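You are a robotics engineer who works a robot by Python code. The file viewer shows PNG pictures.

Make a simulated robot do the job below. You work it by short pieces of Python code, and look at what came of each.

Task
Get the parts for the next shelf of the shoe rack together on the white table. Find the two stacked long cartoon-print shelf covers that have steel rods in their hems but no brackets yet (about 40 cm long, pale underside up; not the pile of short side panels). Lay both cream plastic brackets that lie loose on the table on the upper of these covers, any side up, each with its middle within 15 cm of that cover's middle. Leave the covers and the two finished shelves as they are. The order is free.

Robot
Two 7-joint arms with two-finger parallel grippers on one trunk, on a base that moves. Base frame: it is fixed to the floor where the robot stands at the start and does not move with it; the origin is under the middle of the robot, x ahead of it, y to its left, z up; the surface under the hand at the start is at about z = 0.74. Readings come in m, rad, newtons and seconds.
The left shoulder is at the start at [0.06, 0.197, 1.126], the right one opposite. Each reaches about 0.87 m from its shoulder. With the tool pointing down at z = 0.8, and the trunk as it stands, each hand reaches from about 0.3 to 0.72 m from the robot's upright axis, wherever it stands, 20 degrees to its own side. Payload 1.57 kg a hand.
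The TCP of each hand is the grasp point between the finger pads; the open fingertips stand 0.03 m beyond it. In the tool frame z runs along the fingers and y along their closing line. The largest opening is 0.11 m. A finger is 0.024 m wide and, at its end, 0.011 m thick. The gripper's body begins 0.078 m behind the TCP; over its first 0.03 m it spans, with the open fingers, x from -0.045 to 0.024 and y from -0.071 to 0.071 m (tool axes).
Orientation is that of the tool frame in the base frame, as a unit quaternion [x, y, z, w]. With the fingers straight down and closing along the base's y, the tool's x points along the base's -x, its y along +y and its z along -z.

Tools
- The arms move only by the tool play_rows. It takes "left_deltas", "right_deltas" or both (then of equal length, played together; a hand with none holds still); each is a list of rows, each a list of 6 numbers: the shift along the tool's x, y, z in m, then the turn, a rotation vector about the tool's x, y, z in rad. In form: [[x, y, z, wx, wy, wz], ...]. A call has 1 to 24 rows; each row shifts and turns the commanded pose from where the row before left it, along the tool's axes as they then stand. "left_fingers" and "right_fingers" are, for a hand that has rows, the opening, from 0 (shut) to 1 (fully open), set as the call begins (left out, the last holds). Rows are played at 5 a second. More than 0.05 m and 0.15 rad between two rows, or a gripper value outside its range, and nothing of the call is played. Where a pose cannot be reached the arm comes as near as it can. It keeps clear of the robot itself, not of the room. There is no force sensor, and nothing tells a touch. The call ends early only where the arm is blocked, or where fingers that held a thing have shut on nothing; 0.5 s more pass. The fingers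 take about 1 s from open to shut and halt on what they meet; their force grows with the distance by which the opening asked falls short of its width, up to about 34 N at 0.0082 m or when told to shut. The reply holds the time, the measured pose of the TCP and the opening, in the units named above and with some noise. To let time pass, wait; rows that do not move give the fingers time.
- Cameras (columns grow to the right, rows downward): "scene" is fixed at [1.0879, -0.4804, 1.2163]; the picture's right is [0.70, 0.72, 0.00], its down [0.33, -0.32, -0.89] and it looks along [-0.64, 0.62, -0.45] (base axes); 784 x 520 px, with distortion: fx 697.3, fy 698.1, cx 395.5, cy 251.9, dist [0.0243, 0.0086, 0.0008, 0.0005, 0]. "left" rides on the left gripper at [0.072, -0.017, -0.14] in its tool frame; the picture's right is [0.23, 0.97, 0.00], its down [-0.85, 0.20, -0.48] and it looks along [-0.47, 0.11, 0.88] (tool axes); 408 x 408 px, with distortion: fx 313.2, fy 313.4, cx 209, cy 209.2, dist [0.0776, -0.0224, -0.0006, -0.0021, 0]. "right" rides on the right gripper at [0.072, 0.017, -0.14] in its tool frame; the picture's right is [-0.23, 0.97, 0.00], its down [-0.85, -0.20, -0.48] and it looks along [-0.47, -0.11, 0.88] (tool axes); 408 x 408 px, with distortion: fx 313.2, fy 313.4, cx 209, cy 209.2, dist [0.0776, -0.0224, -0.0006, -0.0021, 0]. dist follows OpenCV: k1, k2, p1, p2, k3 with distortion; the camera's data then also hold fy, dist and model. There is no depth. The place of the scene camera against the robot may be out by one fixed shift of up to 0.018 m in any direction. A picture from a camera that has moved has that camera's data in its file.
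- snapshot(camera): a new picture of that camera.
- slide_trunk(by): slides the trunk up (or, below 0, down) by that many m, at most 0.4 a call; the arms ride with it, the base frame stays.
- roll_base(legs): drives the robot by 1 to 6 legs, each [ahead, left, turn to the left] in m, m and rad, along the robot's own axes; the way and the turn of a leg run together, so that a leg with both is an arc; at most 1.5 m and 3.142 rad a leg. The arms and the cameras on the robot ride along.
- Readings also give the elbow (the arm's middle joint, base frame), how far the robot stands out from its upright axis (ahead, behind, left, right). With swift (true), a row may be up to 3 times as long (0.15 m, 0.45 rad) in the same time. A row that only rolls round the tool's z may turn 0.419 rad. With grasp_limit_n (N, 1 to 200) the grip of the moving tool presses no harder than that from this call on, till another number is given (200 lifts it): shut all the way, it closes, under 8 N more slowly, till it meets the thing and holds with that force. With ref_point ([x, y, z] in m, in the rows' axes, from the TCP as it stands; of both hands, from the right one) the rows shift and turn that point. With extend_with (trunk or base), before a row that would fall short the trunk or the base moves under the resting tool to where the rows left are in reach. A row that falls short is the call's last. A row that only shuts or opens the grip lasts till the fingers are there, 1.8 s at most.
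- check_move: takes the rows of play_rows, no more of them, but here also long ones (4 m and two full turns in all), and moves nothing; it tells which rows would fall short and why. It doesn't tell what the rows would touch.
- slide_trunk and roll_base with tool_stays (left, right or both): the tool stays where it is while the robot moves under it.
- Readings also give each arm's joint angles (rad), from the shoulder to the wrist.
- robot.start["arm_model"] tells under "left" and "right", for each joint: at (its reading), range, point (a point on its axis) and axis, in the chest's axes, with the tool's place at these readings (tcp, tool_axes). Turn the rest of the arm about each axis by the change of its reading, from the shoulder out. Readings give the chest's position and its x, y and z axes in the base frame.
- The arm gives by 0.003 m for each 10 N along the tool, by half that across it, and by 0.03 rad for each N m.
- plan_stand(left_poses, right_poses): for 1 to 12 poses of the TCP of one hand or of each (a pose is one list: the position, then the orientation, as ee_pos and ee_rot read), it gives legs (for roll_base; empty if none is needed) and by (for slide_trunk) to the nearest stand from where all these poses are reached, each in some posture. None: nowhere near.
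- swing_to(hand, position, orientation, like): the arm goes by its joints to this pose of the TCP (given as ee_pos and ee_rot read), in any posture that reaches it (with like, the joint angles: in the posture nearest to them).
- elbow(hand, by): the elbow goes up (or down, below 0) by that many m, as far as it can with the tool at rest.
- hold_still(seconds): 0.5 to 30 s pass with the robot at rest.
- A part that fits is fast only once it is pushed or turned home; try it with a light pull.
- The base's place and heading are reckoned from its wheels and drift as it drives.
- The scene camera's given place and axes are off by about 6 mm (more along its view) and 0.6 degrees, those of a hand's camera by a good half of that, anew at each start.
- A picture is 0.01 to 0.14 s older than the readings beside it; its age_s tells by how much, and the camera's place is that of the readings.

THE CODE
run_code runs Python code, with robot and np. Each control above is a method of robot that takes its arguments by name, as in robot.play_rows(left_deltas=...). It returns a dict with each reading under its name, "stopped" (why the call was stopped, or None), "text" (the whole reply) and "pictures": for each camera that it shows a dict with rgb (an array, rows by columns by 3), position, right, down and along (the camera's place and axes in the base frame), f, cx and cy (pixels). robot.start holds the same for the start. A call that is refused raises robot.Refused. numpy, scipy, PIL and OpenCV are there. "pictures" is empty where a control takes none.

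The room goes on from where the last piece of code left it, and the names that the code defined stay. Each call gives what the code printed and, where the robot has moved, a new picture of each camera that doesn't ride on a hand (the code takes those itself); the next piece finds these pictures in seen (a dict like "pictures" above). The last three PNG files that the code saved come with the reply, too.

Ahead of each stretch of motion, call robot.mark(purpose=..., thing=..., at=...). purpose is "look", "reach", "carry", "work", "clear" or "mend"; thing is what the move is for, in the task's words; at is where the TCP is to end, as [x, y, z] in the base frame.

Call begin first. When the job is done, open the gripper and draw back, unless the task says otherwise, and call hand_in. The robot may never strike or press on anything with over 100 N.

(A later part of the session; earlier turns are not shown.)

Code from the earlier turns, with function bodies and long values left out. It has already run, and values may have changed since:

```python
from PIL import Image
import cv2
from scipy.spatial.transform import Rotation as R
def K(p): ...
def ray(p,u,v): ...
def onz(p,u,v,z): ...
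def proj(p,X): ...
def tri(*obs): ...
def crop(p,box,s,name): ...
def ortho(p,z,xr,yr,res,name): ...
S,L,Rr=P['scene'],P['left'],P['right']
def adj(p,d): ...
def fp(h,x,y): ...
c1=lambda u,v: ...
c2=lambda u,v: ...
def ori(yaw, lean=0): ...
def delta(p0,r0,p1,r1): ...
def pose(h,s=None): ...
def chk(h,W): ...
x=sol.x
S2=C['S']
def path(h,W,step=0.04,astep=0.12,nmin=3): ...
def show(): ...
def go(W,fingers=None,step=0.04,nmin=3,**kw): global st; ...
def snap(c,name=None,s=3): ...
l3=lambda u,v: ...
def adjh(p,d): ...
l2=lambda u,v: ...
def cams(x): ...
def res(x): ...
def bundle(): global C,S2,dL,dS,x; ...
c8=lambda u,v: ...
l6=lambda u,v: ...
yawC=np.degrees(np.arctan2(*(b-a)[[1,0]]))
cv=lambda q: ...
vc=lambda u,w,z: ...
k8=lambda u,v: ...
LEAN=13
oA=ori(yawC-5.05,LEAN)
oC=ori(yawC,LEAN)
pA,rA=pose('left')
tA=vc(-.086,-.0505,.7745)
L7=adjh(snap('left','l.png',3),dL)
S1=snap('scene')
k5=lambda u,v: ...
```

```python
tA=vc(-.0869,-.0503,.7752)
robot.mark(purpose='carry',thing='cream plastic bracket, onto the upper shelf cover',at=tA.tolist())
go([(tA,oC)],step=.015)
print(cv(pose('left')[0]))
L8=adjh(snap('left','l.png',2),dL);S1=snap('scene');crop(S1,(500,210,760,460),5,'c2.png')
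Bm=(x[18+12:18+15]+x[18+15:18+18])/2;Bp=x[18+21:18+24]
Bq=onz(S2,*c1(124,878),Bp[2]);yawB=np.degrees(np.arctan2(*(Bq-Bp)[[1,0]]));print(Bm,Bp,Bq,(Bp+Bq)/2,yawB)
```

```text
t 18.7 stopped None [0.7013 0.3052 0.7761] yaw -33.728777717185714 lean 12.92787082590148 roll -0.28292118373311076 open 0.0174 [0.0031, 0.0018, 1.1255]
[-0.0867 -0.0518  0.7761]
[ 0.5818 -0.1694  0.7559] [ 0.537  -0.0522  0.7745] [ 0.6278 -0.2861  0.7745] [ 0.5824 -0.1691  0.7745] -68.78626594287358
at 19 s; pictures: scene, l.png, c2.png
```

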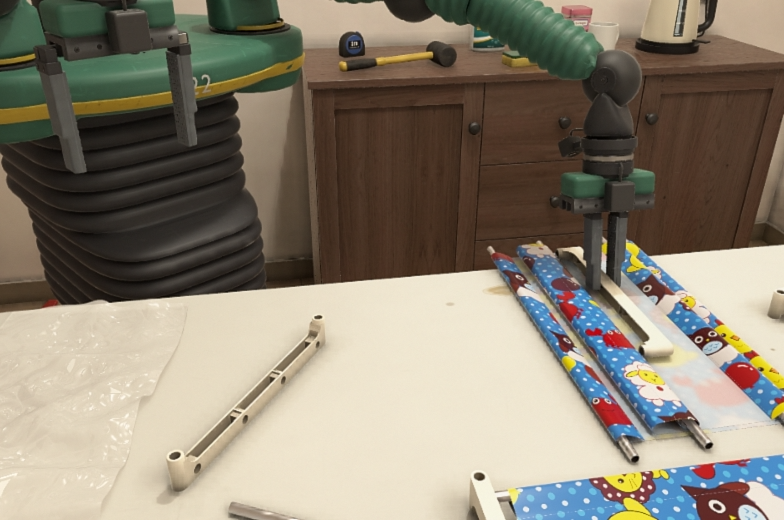

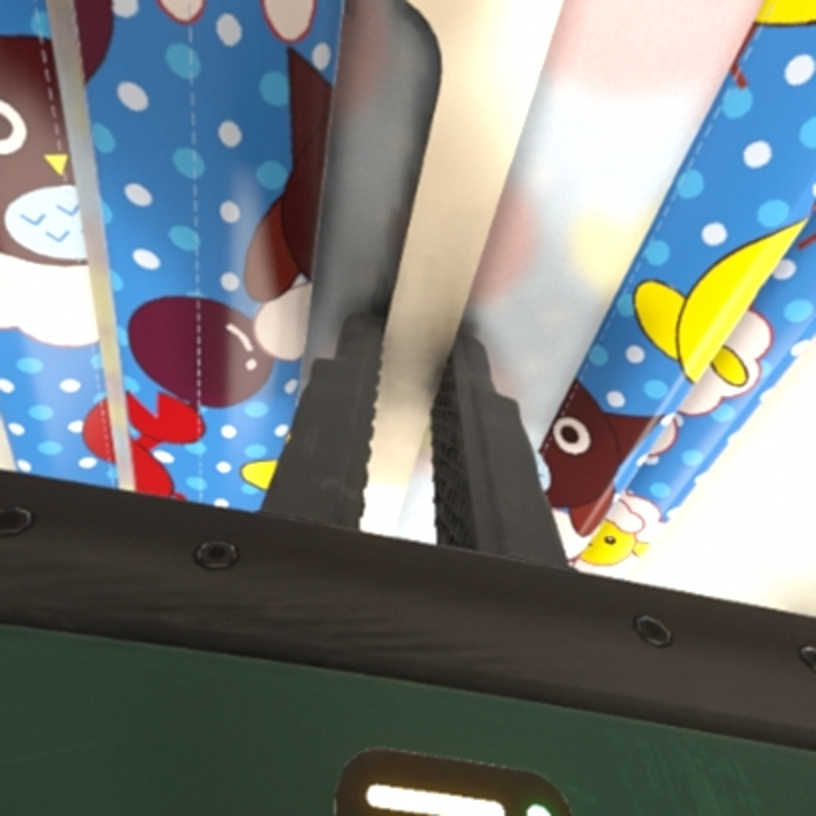

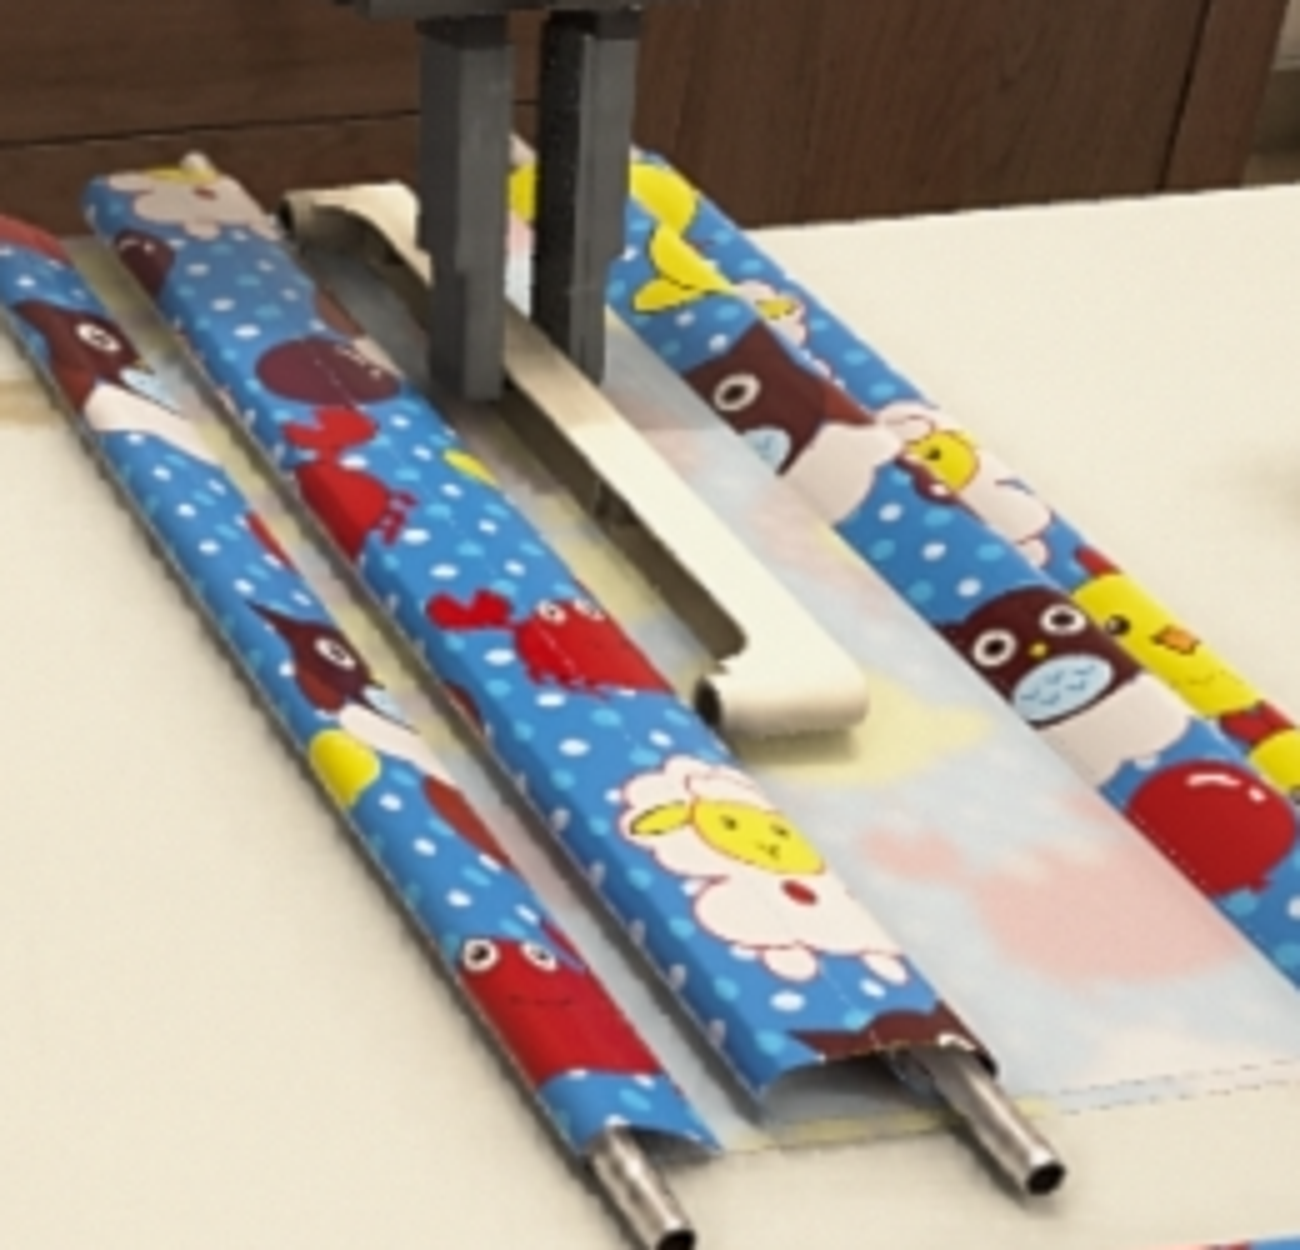

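```python
Bm=np.array([.582,-.1693,0]);RB=R.from_euler('z',yawB,degrees=True)
p0,_=pose('left')
for lean in (16,19,22):
  gB=Bm+RB.apply([-.03,0,.774]);oB=ori(yawB,lean);o=ori(yawC,lean)
  for u in (-.07,-.08):
    print(lean,u,chk('left',[(p0+[0,0,.04],oC),(gB+[0,0,.07],oB),(gB,oB),(gB+[0,0,.06],oB),(vc(u,-.016,.83),o),(vc(u,-.016,.775),o)])[:130])
```

```text
16 -0.07 left hand would fall short: row 5, 6 (row 5: the arm is stretched; short by 0.035 m and 0.035 rad; no clear posture reaches the la
16 -0.08 left hand would fall short: row 5, 6 (row 5: the arm is stretched; short by 0.021 m and 0.017 rad; no clear posture reaches the la
19 -0.07 left hand would fall short: row 5, 6 (row 5: the arm is stretched; short by 0.018 m and 0.017 rad; no clear posture reaches the la
19 -0.08 left hand would fall short: row 5, 6 (row 5: the arm is stretched; short by 0.005 m and 0.0 rad; the last pose is in reach with th
22 -0.07 left hand would fall short: row 5, 6 (row 5: the arm is stretched; short by 0.004 m and 0.0 rad; the last pose is in reach with th
22 -0.08 left hand would fall short: row 6 (row 6: the arm is stretched; short by 0.019 m and 0.0 rad; the last pose is in reach with the t
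at 19 s; pictures: scene
```

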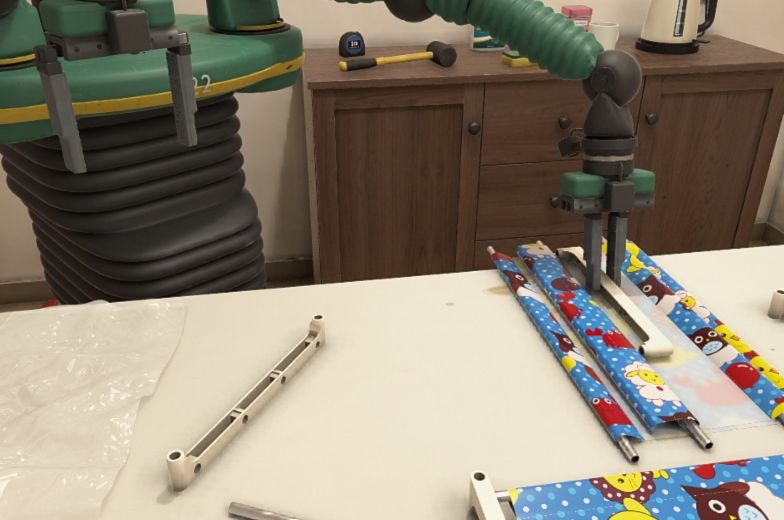

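```python
LB=None
for lean in (22,23,24,25):
  gB=Bm+RB.apply([-.04,0,.774]);oB=ori(yawB,lean);oD=ori(yawC,lean)
  t=chk('left',[(p0+[0,0,.04],oC),(gB+[0,0,.07],oB),(gB,oB),(gB+[0,0,.06],oB),(vc(-.087,-.015,.83),oD),(vc(-.087,-.015,.773),oD)]);print(lean,t[:100])
  if 'every row' in t: LB=lean;break
if LB:
    robot.mark(purpose='clear',thing='cream plastic bracket laid on the upper shelf cover',at=(p0+[0,0,.04]).tolist())
    st=robot.play_rows(left_deltas=[[0]*6],left_fingers=.235);show()
    if st['left_opening']>.022 and go([(p0+[-.002,0,.04],oC)],step=.03):
        robot.mark(purpose='reach',thing='second cream plastic bracket',at=gB.tolist())
        go([(p0+[-.03,-.07,.08],ori(yawC-5,LEAN+2)),(gB+[.0,.06,.085],oB),(gB+RB.apply([-.012,0,.05]),oB)],fingers=.45,step=.045)
    L9=adjh(snap('left','l.png',3),dL);S1=snap('scene');crop(S1,(500,210,760,460),5,'c2.png')
```

```text
22 every row is in reach
t 19.2 stopped None [0.701  0.3051 0.776 ] yaw -33.73221925380445 lean 12.819689021106045 roll -0.3159902303398223 open 0.0262 [0.003, 0.0018, 1.1255]
t 20.4 stopped None [0.7005 0.3055 0.8165] yaw -33.131201009031805 lean 13.116380490091295 roll -0.17439316538306507 open 0.0262 [0.0029, 0.0018, 1.1255]
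t 24.1 stopped None [ 0.5614 -0.1222  0.8214] yaw -68.96498306836762 lean 21.844942749054145 roll 0.17632962993795123 open 0.0491 [0.0032, -0.0009, 1.1252]
at 24 s; pictures: scene, l.png, c2.png
```

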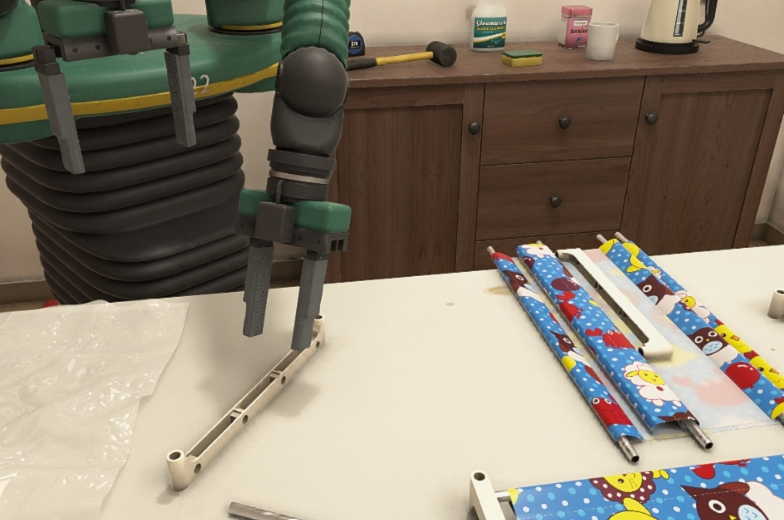

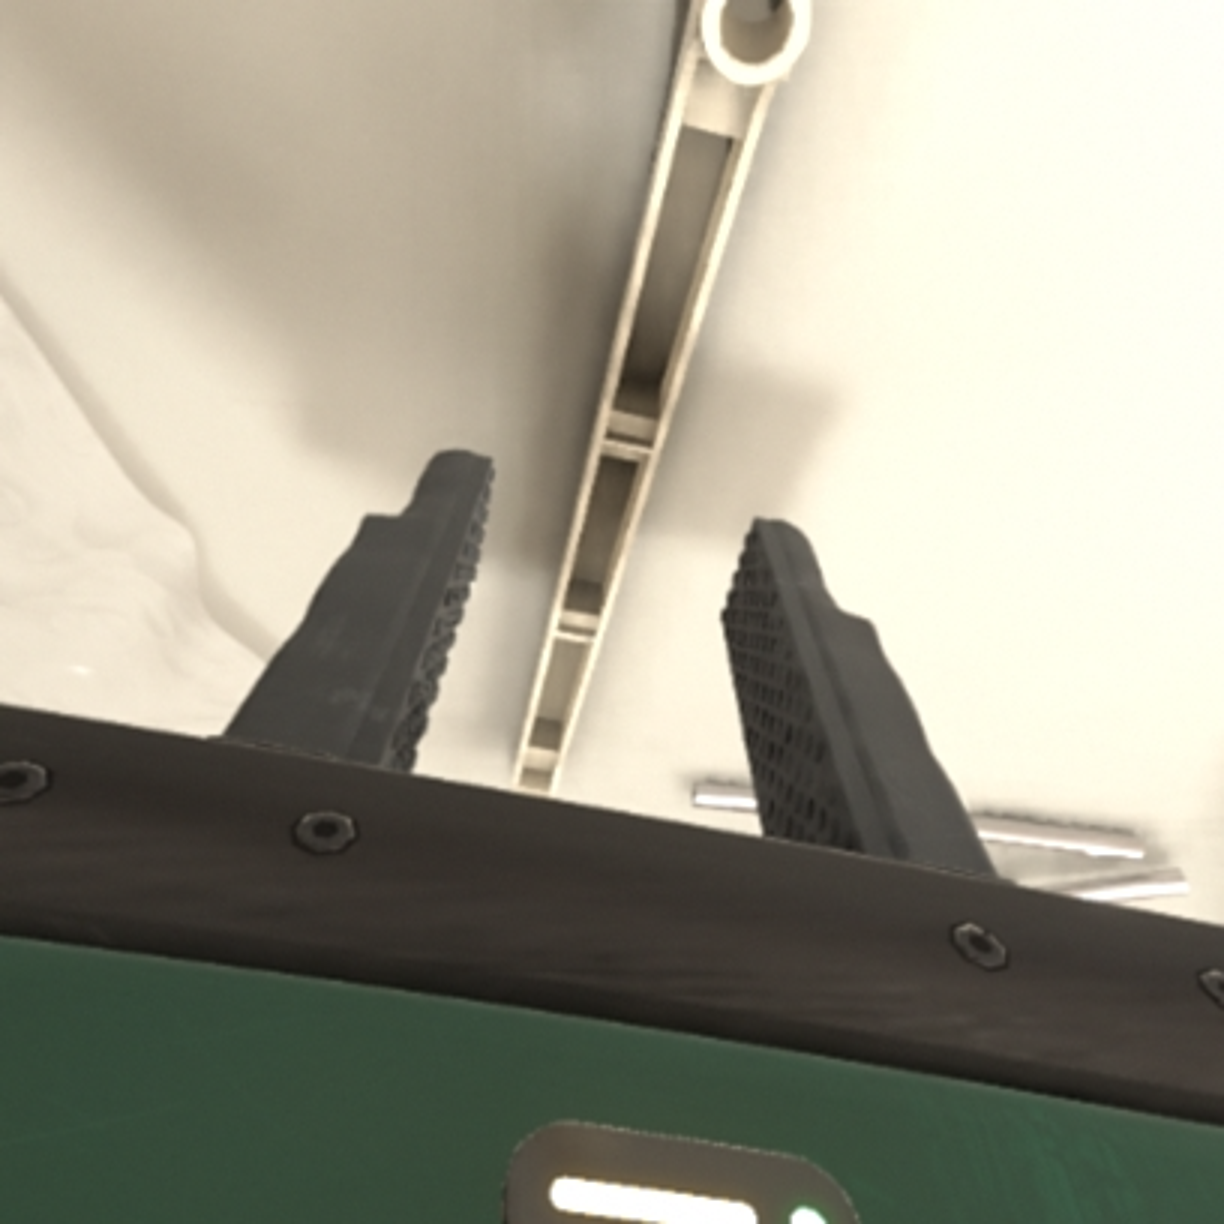

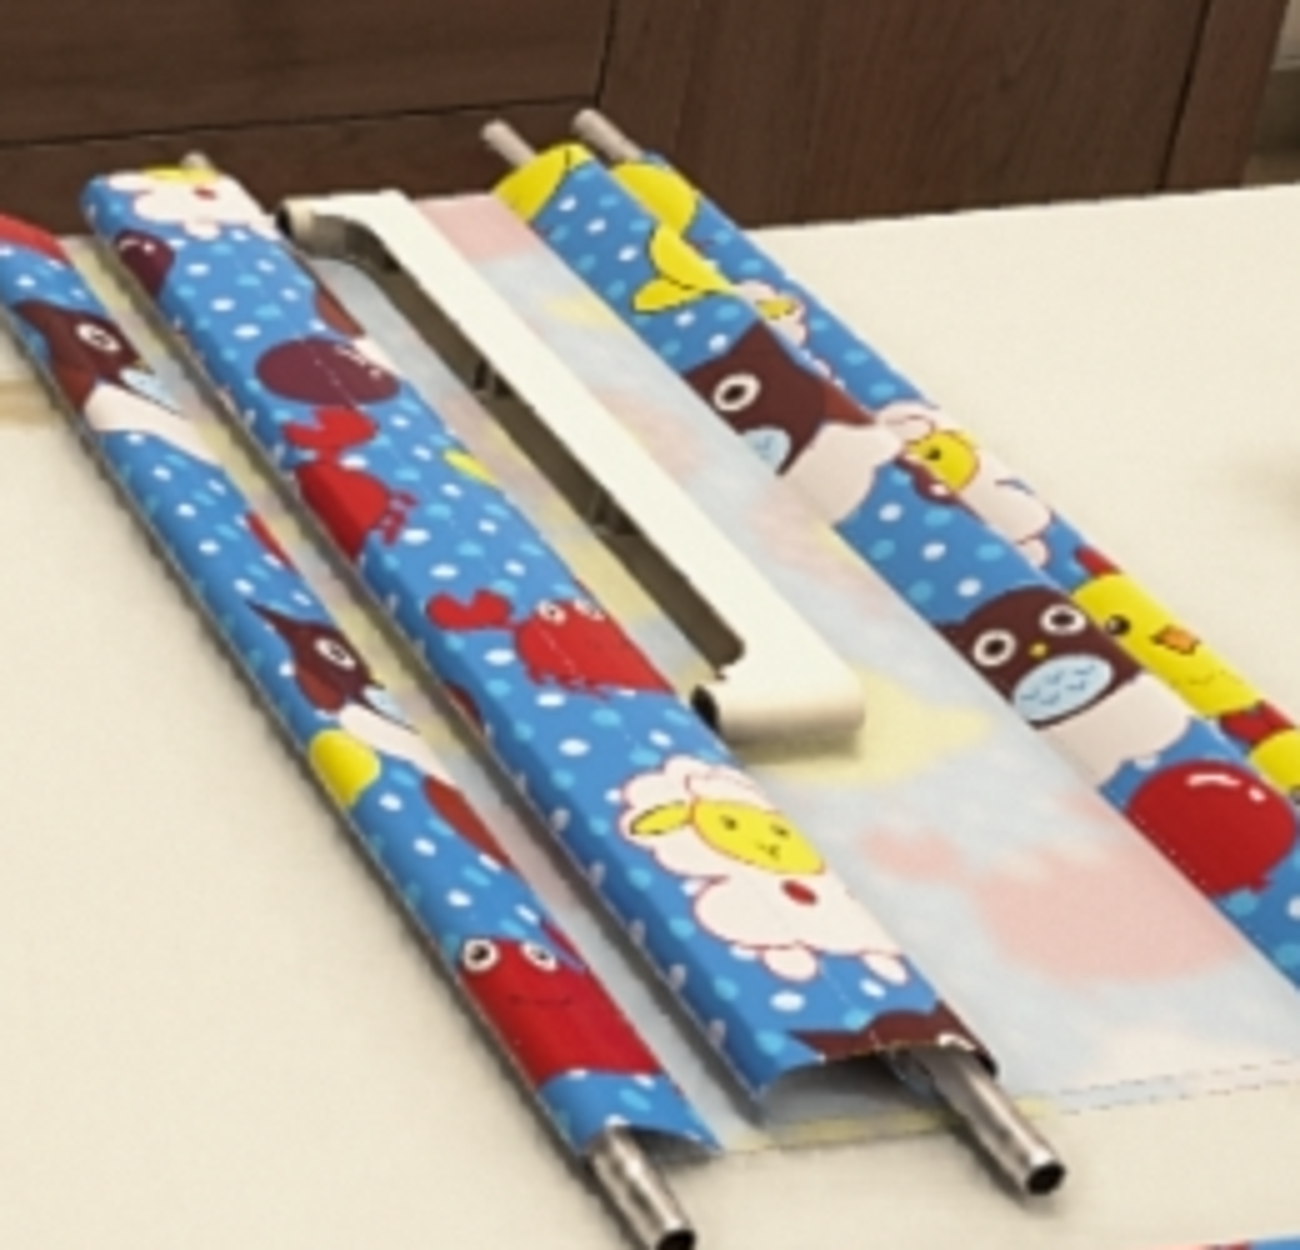

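```python
bv=lambda q:RB.inv().apply(q-Bm)
for uv,z in [((756,22),.7745),((626,450),.7565),((574,636),.7565),((590,445),.7565),((663,457),.7565),((538,780),.7565)]: print(uv,bv(onz(L9,*l3(*uv),z)))
print(bv(pose('left')[0]))
for uv,z in [((400,195),.755),((858,678),.755),((640,440),.756),((282,220),.749),((706,706),.749)]: print(cv(onz(S1,*k5(*uv),z)))
```

```text
(756, 22) [-0.1231  0.0013  0.7745]
(626, 450) [-0.0314  0.0003  0.7565]
(574, 636) [ 0.0378 -0.0006  0.7565]
(590, 445) [-0.0306 -0.0079  0.7565]
(663, 457) [-0.0316  0.0089  0.7565]
(538, 780) [ 0.1196 -0.0001  0.7565]
[-0.0514 -0.0022  0.8214]
[-0.1752 -0.0425  0.755 ]
[ 0.0767 -0.0431  0.755 ]
[-0.0302 -0.0418  0.756 ]
[-0.1772 -0.0778  0.749 ]
[ 0.0731 -0.0778  0.749 ]
at 24 s; pictures: none, as the robot has not moved
```

```python
oB=ori(yawB-.3,LB);gB=Bm+RB.apply([-.037,-.0002,.7728])
robot.mark(purpose='reach',thing='second cream plastic bracket',at=gB.tolist())
if go([(gB,oB)],step=.02):
    print(bv(pose('left')[0]))
    if abs(bv(pose('left')[0])[1])<.003 and pose('left')[0][2]<.7755:
        st=robot.play_rows(left_deltas=[[0]*6],left_fingers=0,grasp_limit_n=15);show()
pB,rB=pose('left');print(bv(pB))
L10=adjh(snap('left','l.png',2),dL);S1=snap('scene');crop(S1,(150,290,350,500),5,'c2.png')
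```

```text
t 25.5 stopped None [ 0.5692 -0.1335  0.7726] yaw -69.22663671784376 lean 21.745018282970097 roll 0.1604602746915701 open 0.0491 [0.0033, -0.001, 1.1253]
[-0.038   0.001   0.7726]
t 27.7 stopped None [ 0.5689 -0.1336  0.7731] yaw -69.23196685800487 lean 21.901340337996498 roll 0.13173734650513177 open 0.0147 [0.0033, -0.001, 1.1252]
[-0.038   0.0007  0.7731]
at 28 s; pictures: scene, l.png, c2.png
```

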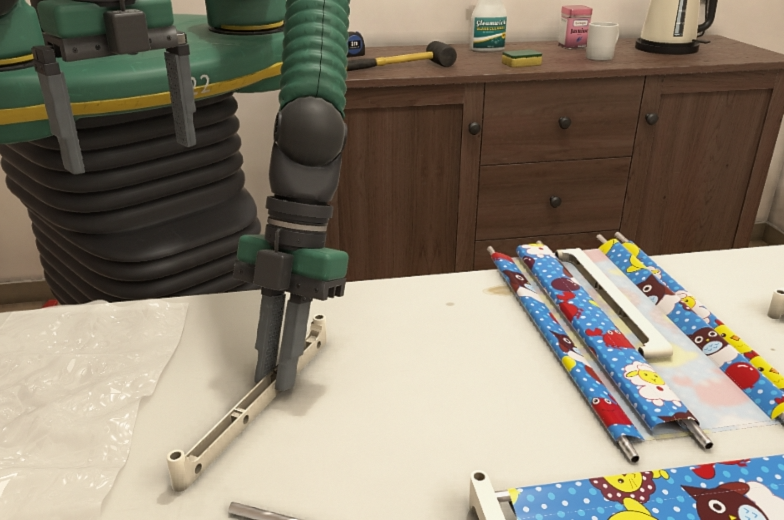

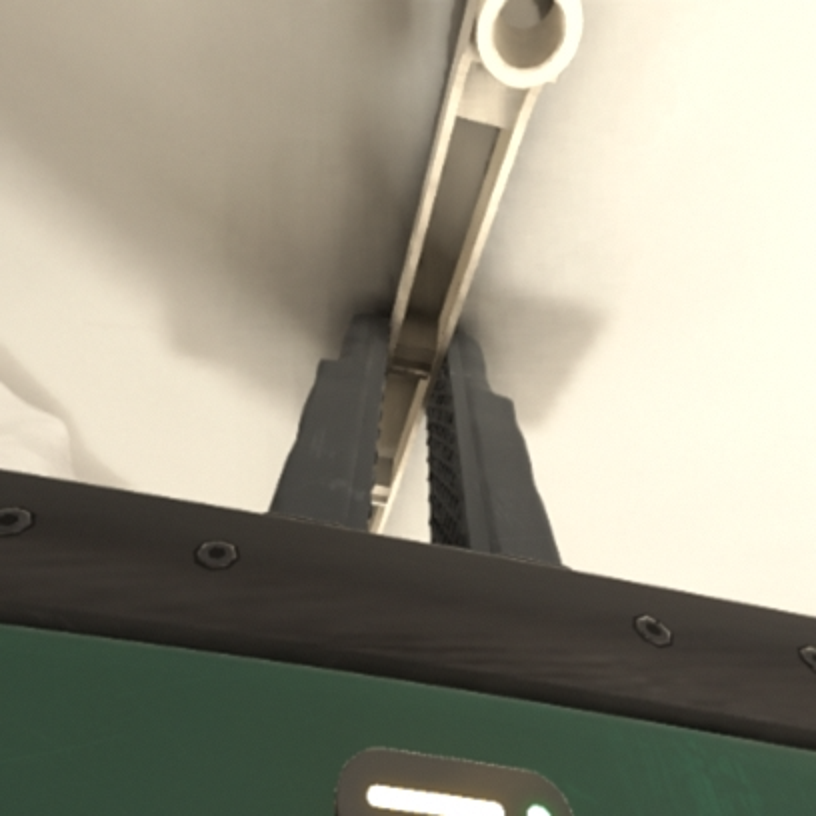

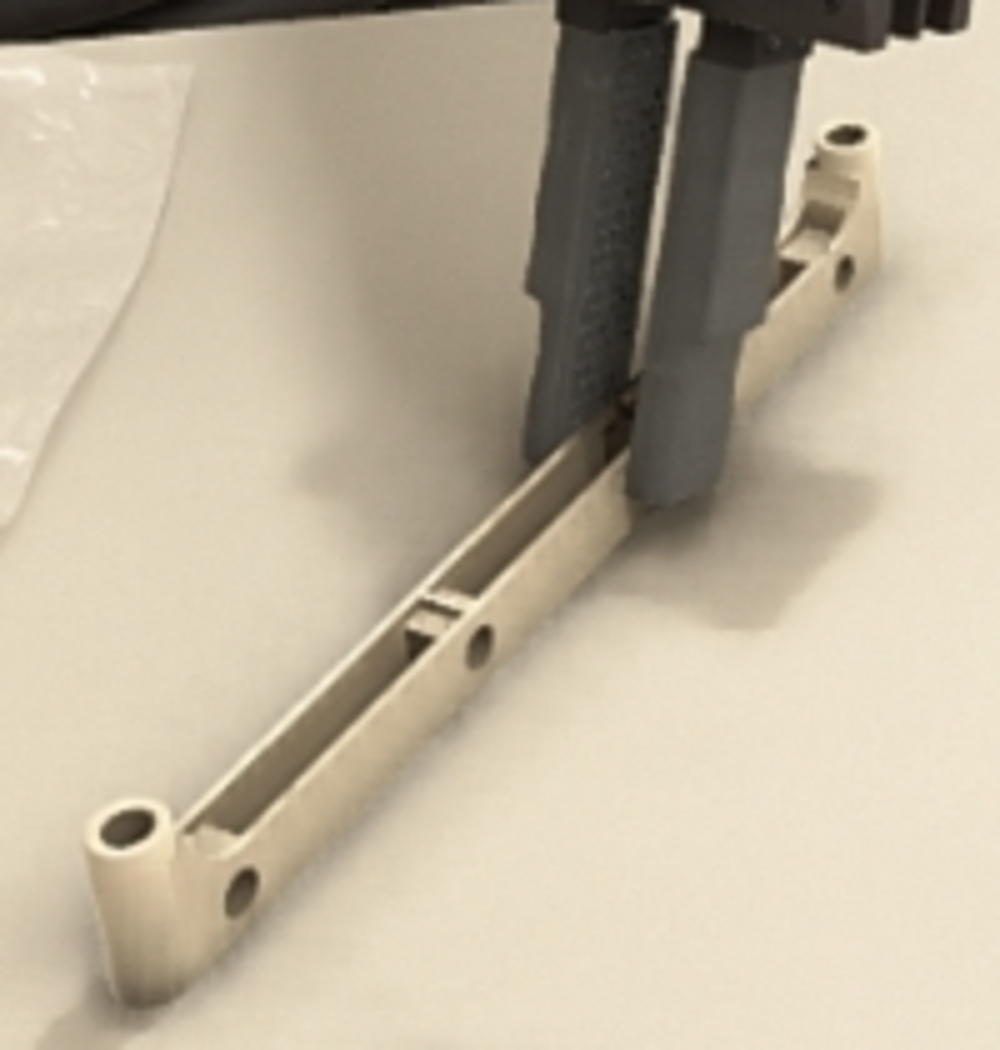

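```python
tB=vc(-.088,-.019,.7765)
robot.mark(purpose='carry',thing='second cream plastic bracket, onto the upper shelf cover',at=tB.tolist())
go([(pB+[0,0,.025],oB),(pB+[.012,.04,.055],ori(yawB+3,LB)),(vc(-.088,-.06,.826),oD),(vc(-.088,-.0195,.801),oD)],step=.035)
print(cv(pose('left')[0]))
L11=adjh(snap('left','l.png',3),dL);S1=snap('scene');crop(S1,(500,210,760,460),5,'c2.png')
```

```text
t 31.9 stopped None [0.7167 0.3347 0.7995] yaw -33.32883508022694 lean 22.215974250874392 roll -0.2150455899601313 open 0.0147 [0.0037, 0.0002, 1.1244]
[-0.0901 -0.0187  0.7995]
at 32 s; pictures: scene, l.png, c2.png
```

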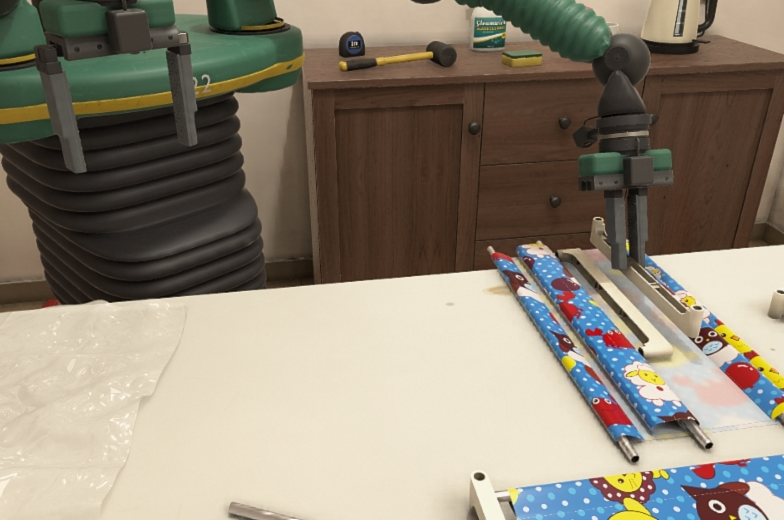

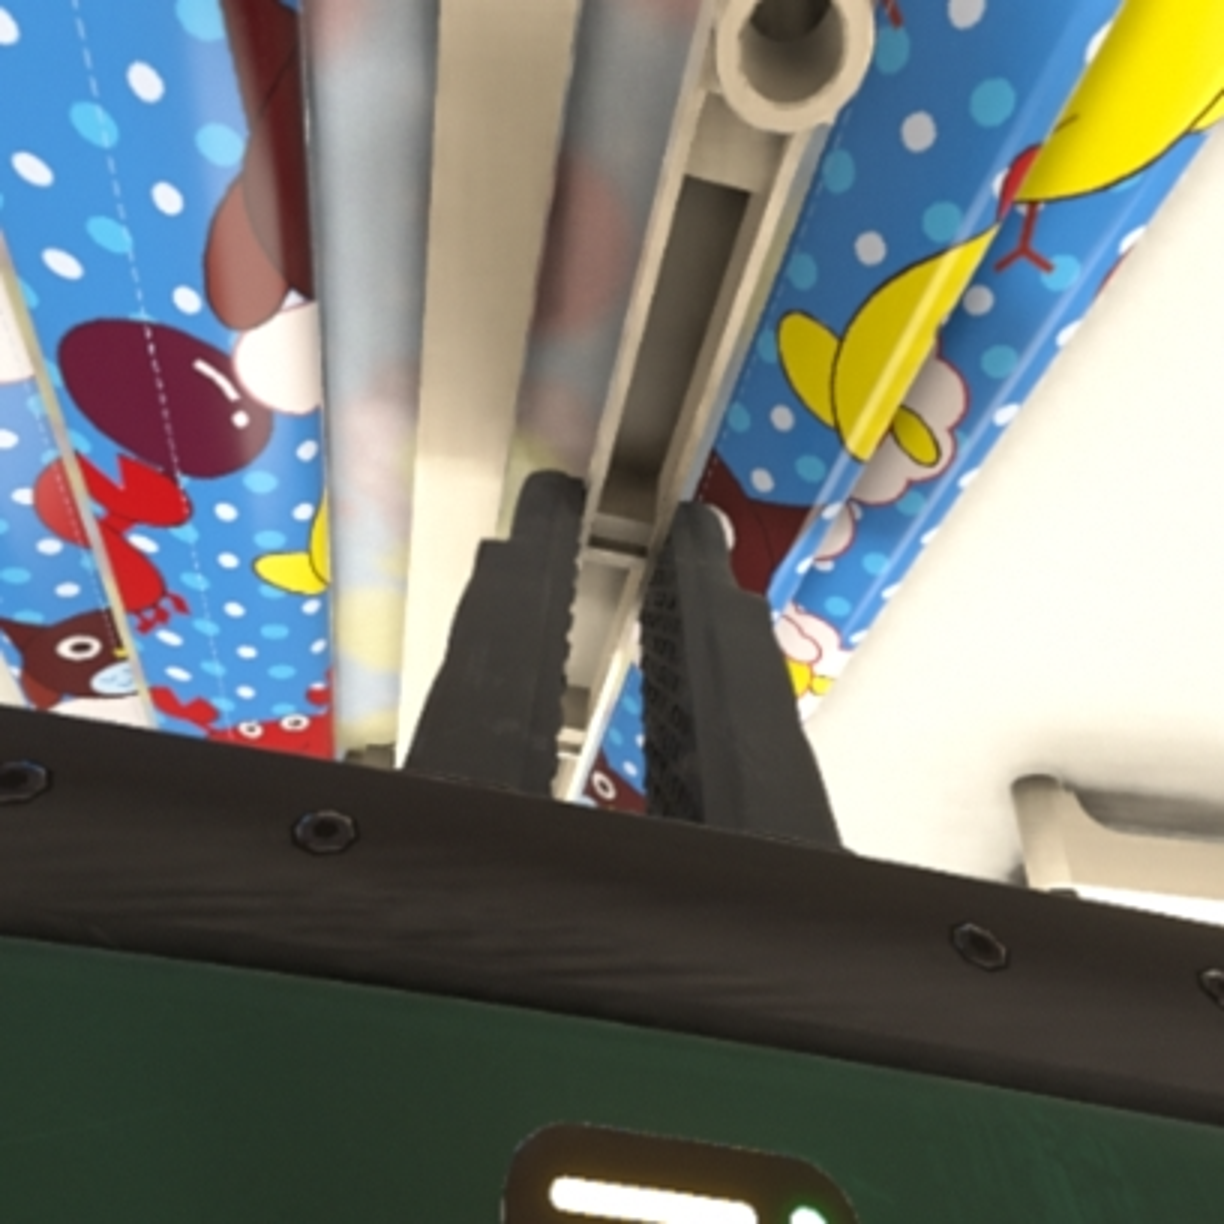

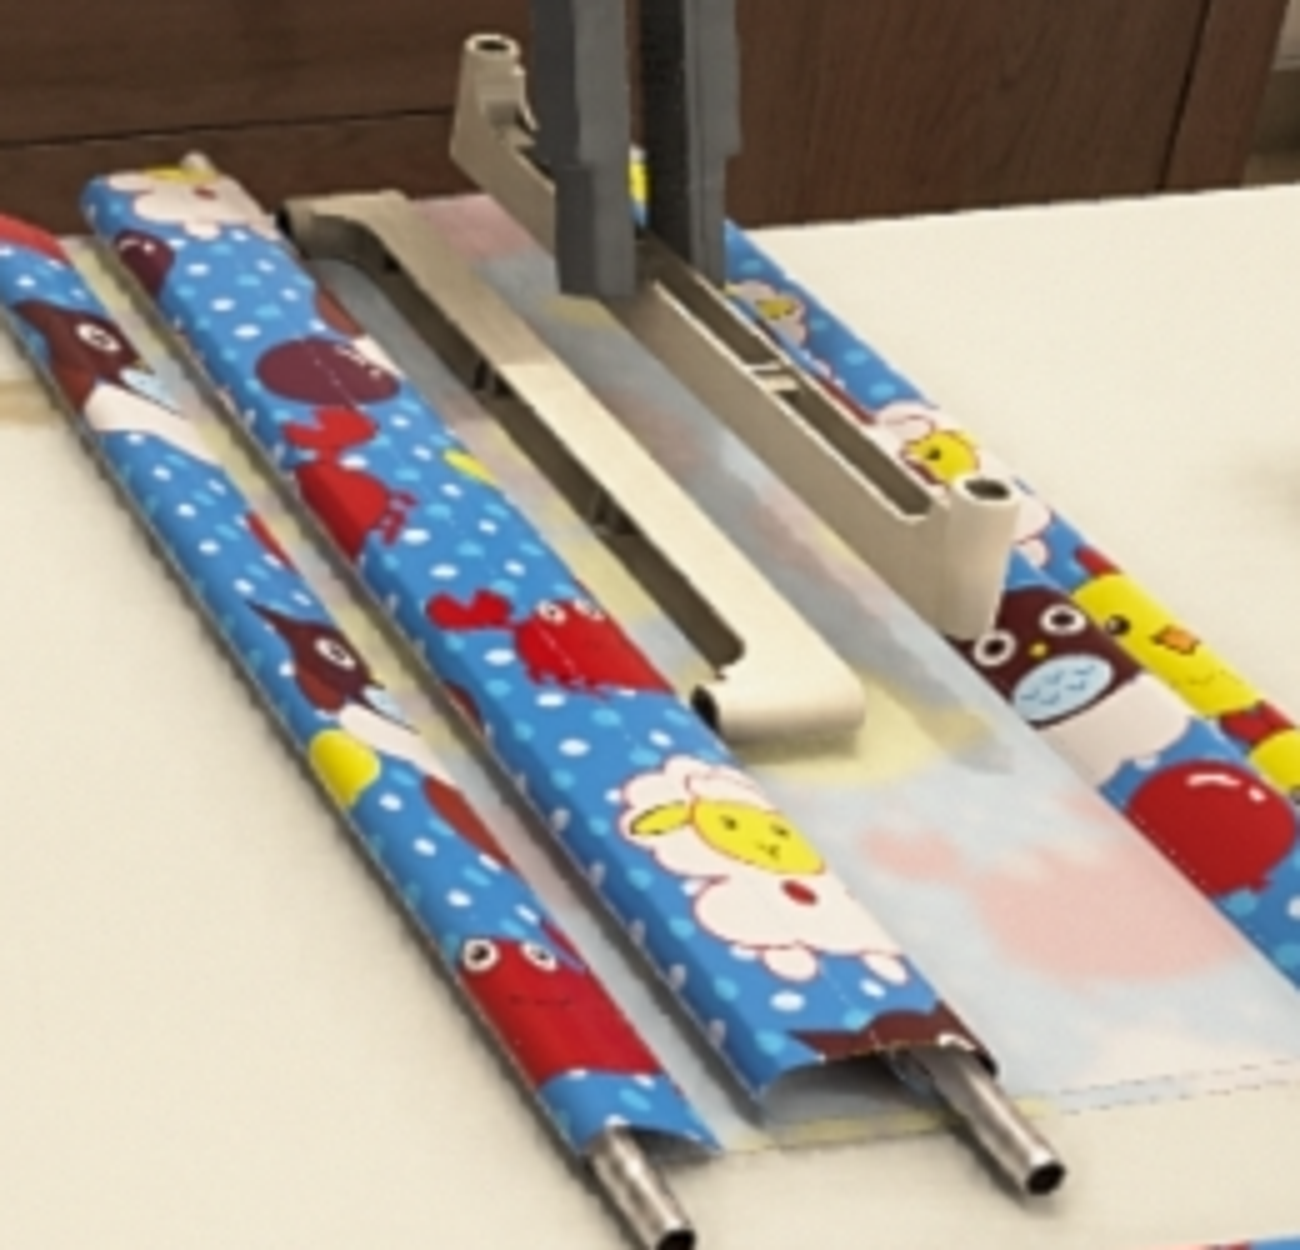

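```python
e=[cv(onz(L11,*l3(*uv),.757)) for uv in [(575,10),(513,440)]];print(e,[cv(onz(L11,*l3(*uv),.742)) for uv in [(828,140),(712,452)]])
w=max(-.019,e[1][1]+.0235);print(w)
tB=vc(-.090,w,.7756)
go([(tB,oD)],step=.015)
print(cv(pose('left')[0]))
L12=adjh(snap('left','l.png',3),dL);S1=snap('scene');crop(S1,(500,210,760,460),5,'c2.png')
```

```text
[array([-0.1598, -0.0407,  0.757 ]), array([-0.0858, -0.0407,  0.757 ])] [array([-0.147 ,  0.0005,  0.742 ]), array([-0.082 ,  0.0004,  0.742 ])]
-0.017187688351607562
t 33.2 stopped None [0.7185 0.3375 0.7769] yaw -33.291546096321795 lean 21.782050838262446 roll 0.38165505804183514 open 0.0147 [0.0037, 0.0001, 1.1244]
[-0.0901 -0.0153  0.7769]
at 34 s; pictures: scene, l.png, c2.png
```

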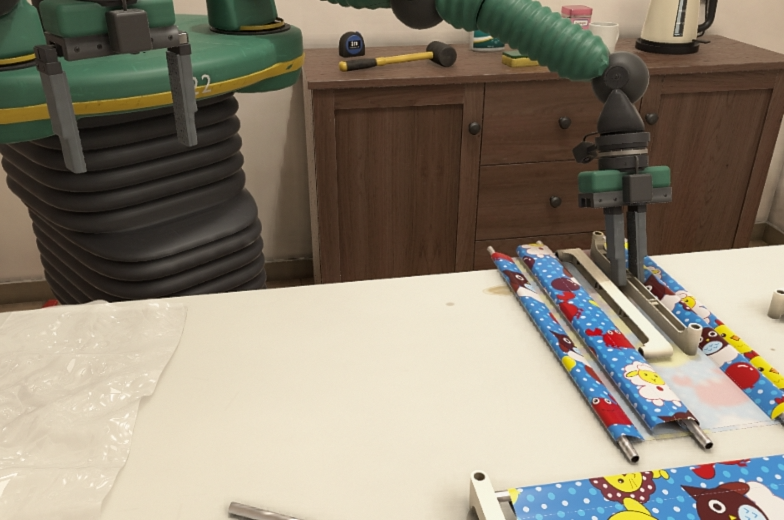

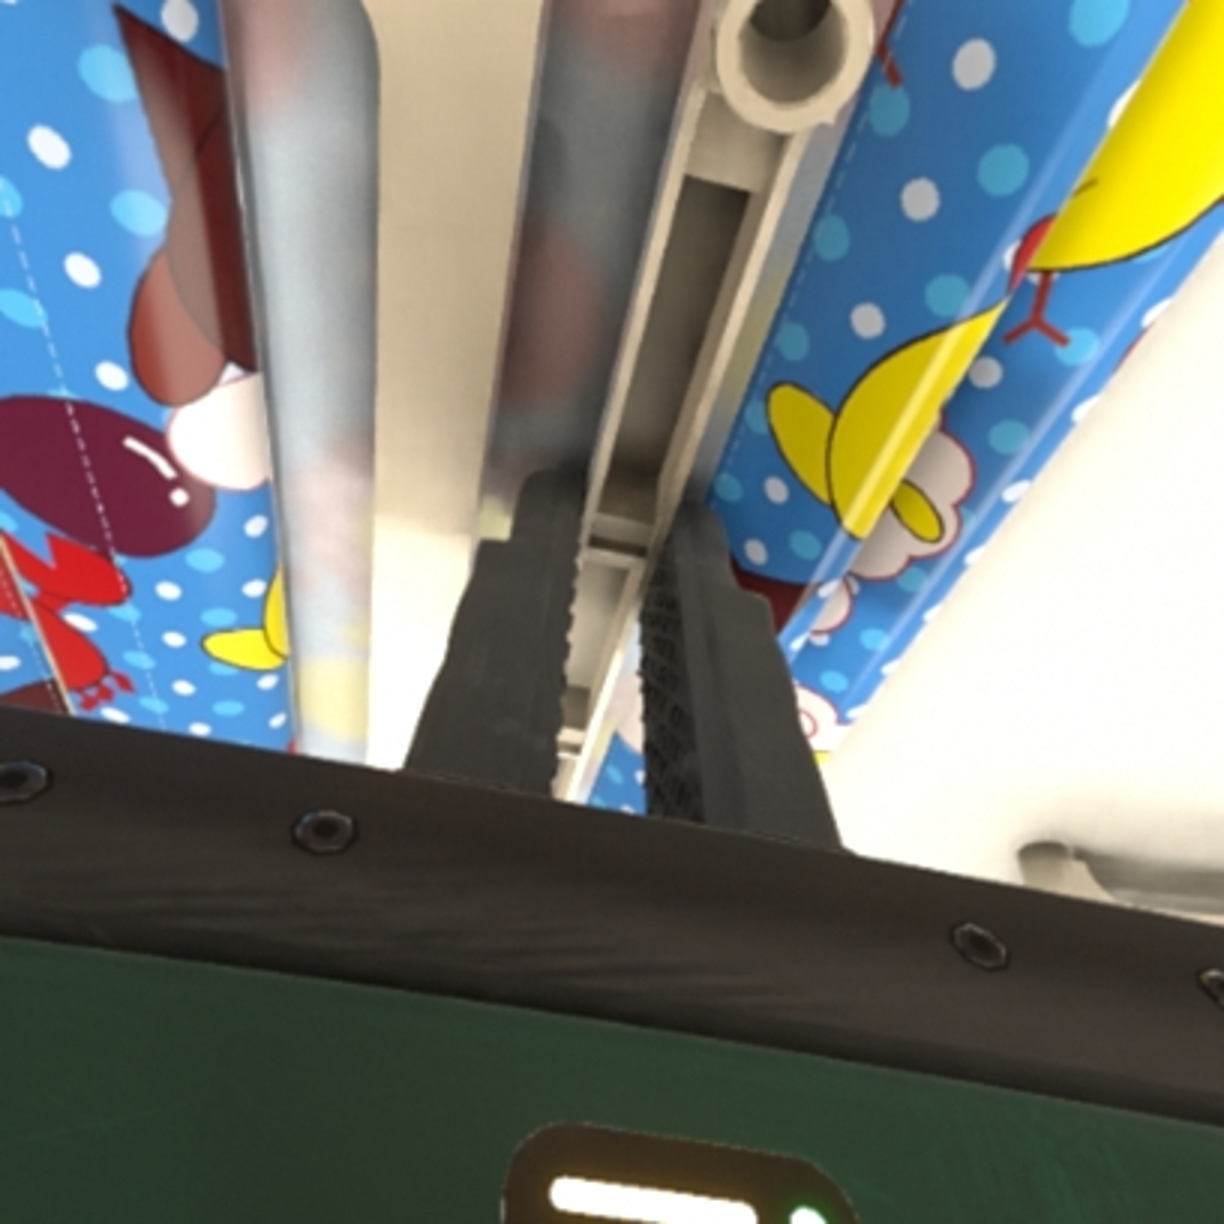

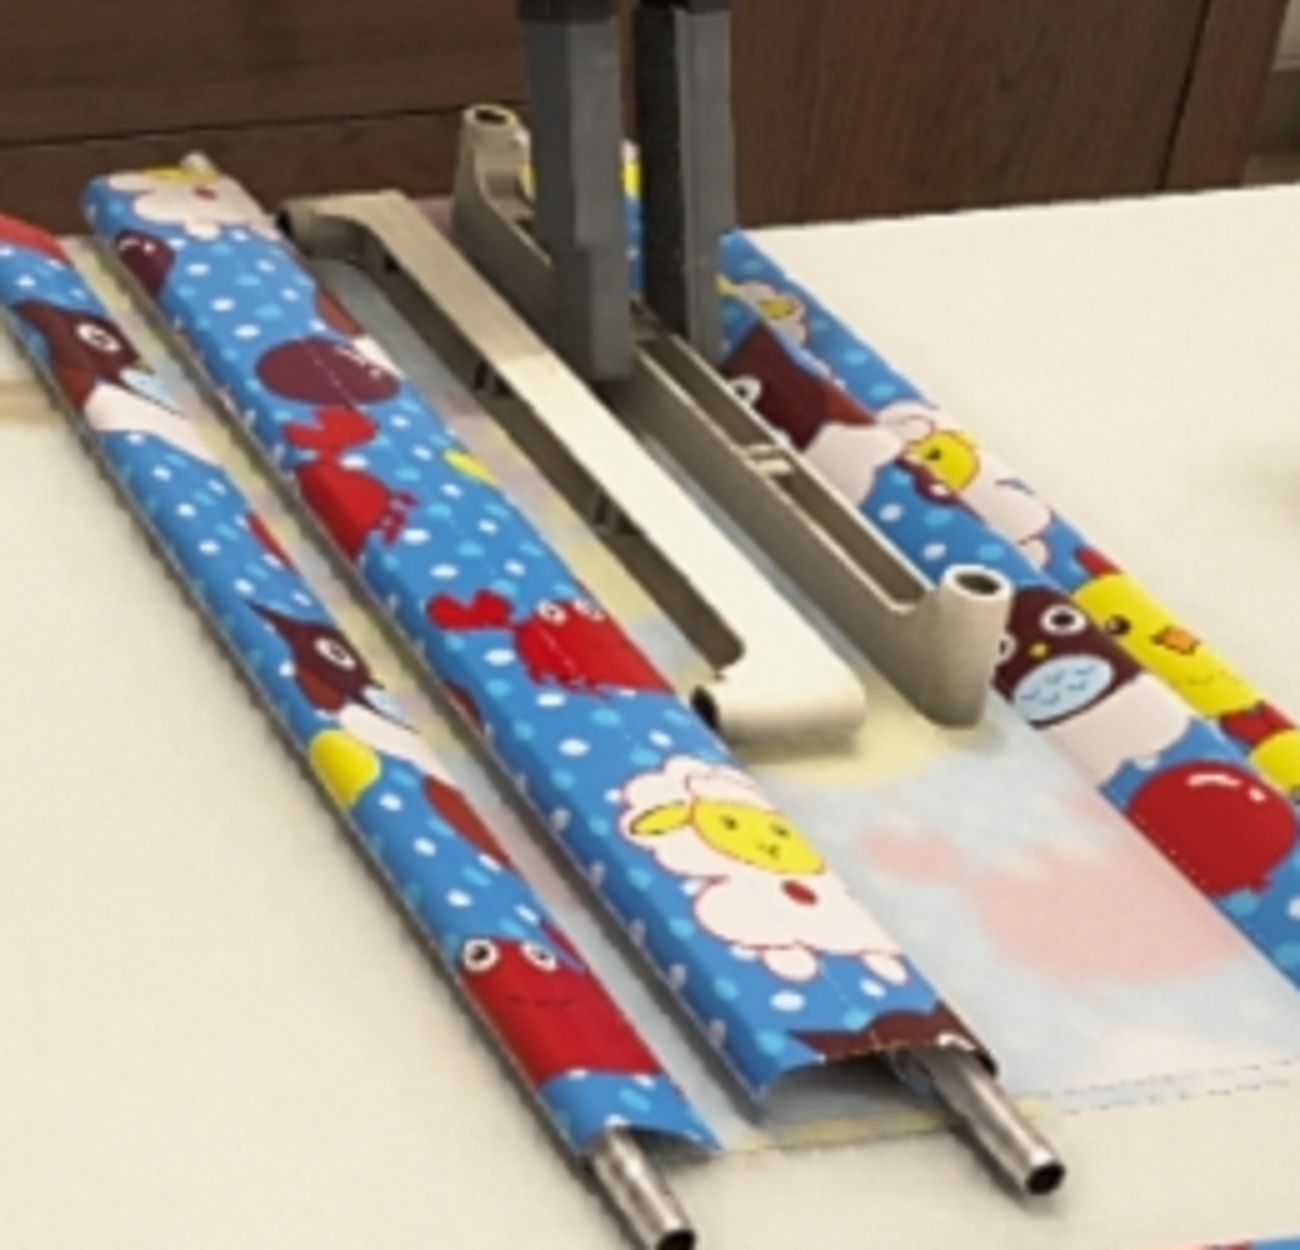

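```python
p0,r0=pose('left');end=p0+np.array([-.10,-.01,.17])
robot.mark(purpose='clear',thing='second cream plastic bracket laid on the upper shelf cover',at=end.tolist())
st=robot.play_rows(left_deltas=[[0]*6],left_fingers=.19);show()
if st['left_opening']>.0185 and go([(p0+[0,0,.035],r0)],step=.015):
    go([(p0+[-.015,0,.075],r0),(end,r0)],fingers=1,step=.04)
L13=adjh(snap('left','l.png',3),dL);S1=snap('scene');crop(S1,(500,210,760,460),5,'c2.png')
d=cv2.absdiff(cv2.GaussianBlur(S1['rgb'],(3,3),0),cv2.GaussianBlur(S['rgb'],(3,3),0));Image.fromarray(np.clip(d.astype(int)*3,0,255).astype(np.uint8)).save('d.png')
```

```text
t 34.9 stopped None [0.7185 0.3373 0.7774] yaw -33.23771048978504 lean 21.63407104553296 roll 0.08104451676785068 open 0.0208 [0.0038, 0.0002, 1.1243]
t 37.0 stopped None [0.7178 0.3354 0.8098] yaw -33.18916429651628 lean 22.24281313892596 roll 0.49584307837215547 open 0.0208 [0.0037, 0.0003, 1.1244]
t 38.7 stopped None [0.6181 0.3283 0.9504] yaw -33.55256894954422 lean 21.573608875738415 roll 0.3646721090802504 open 0.1099 [0.0032, 0.0002, 1.1243]
at 39 s; pictures: scene, l.png, c2.png, d.png
```

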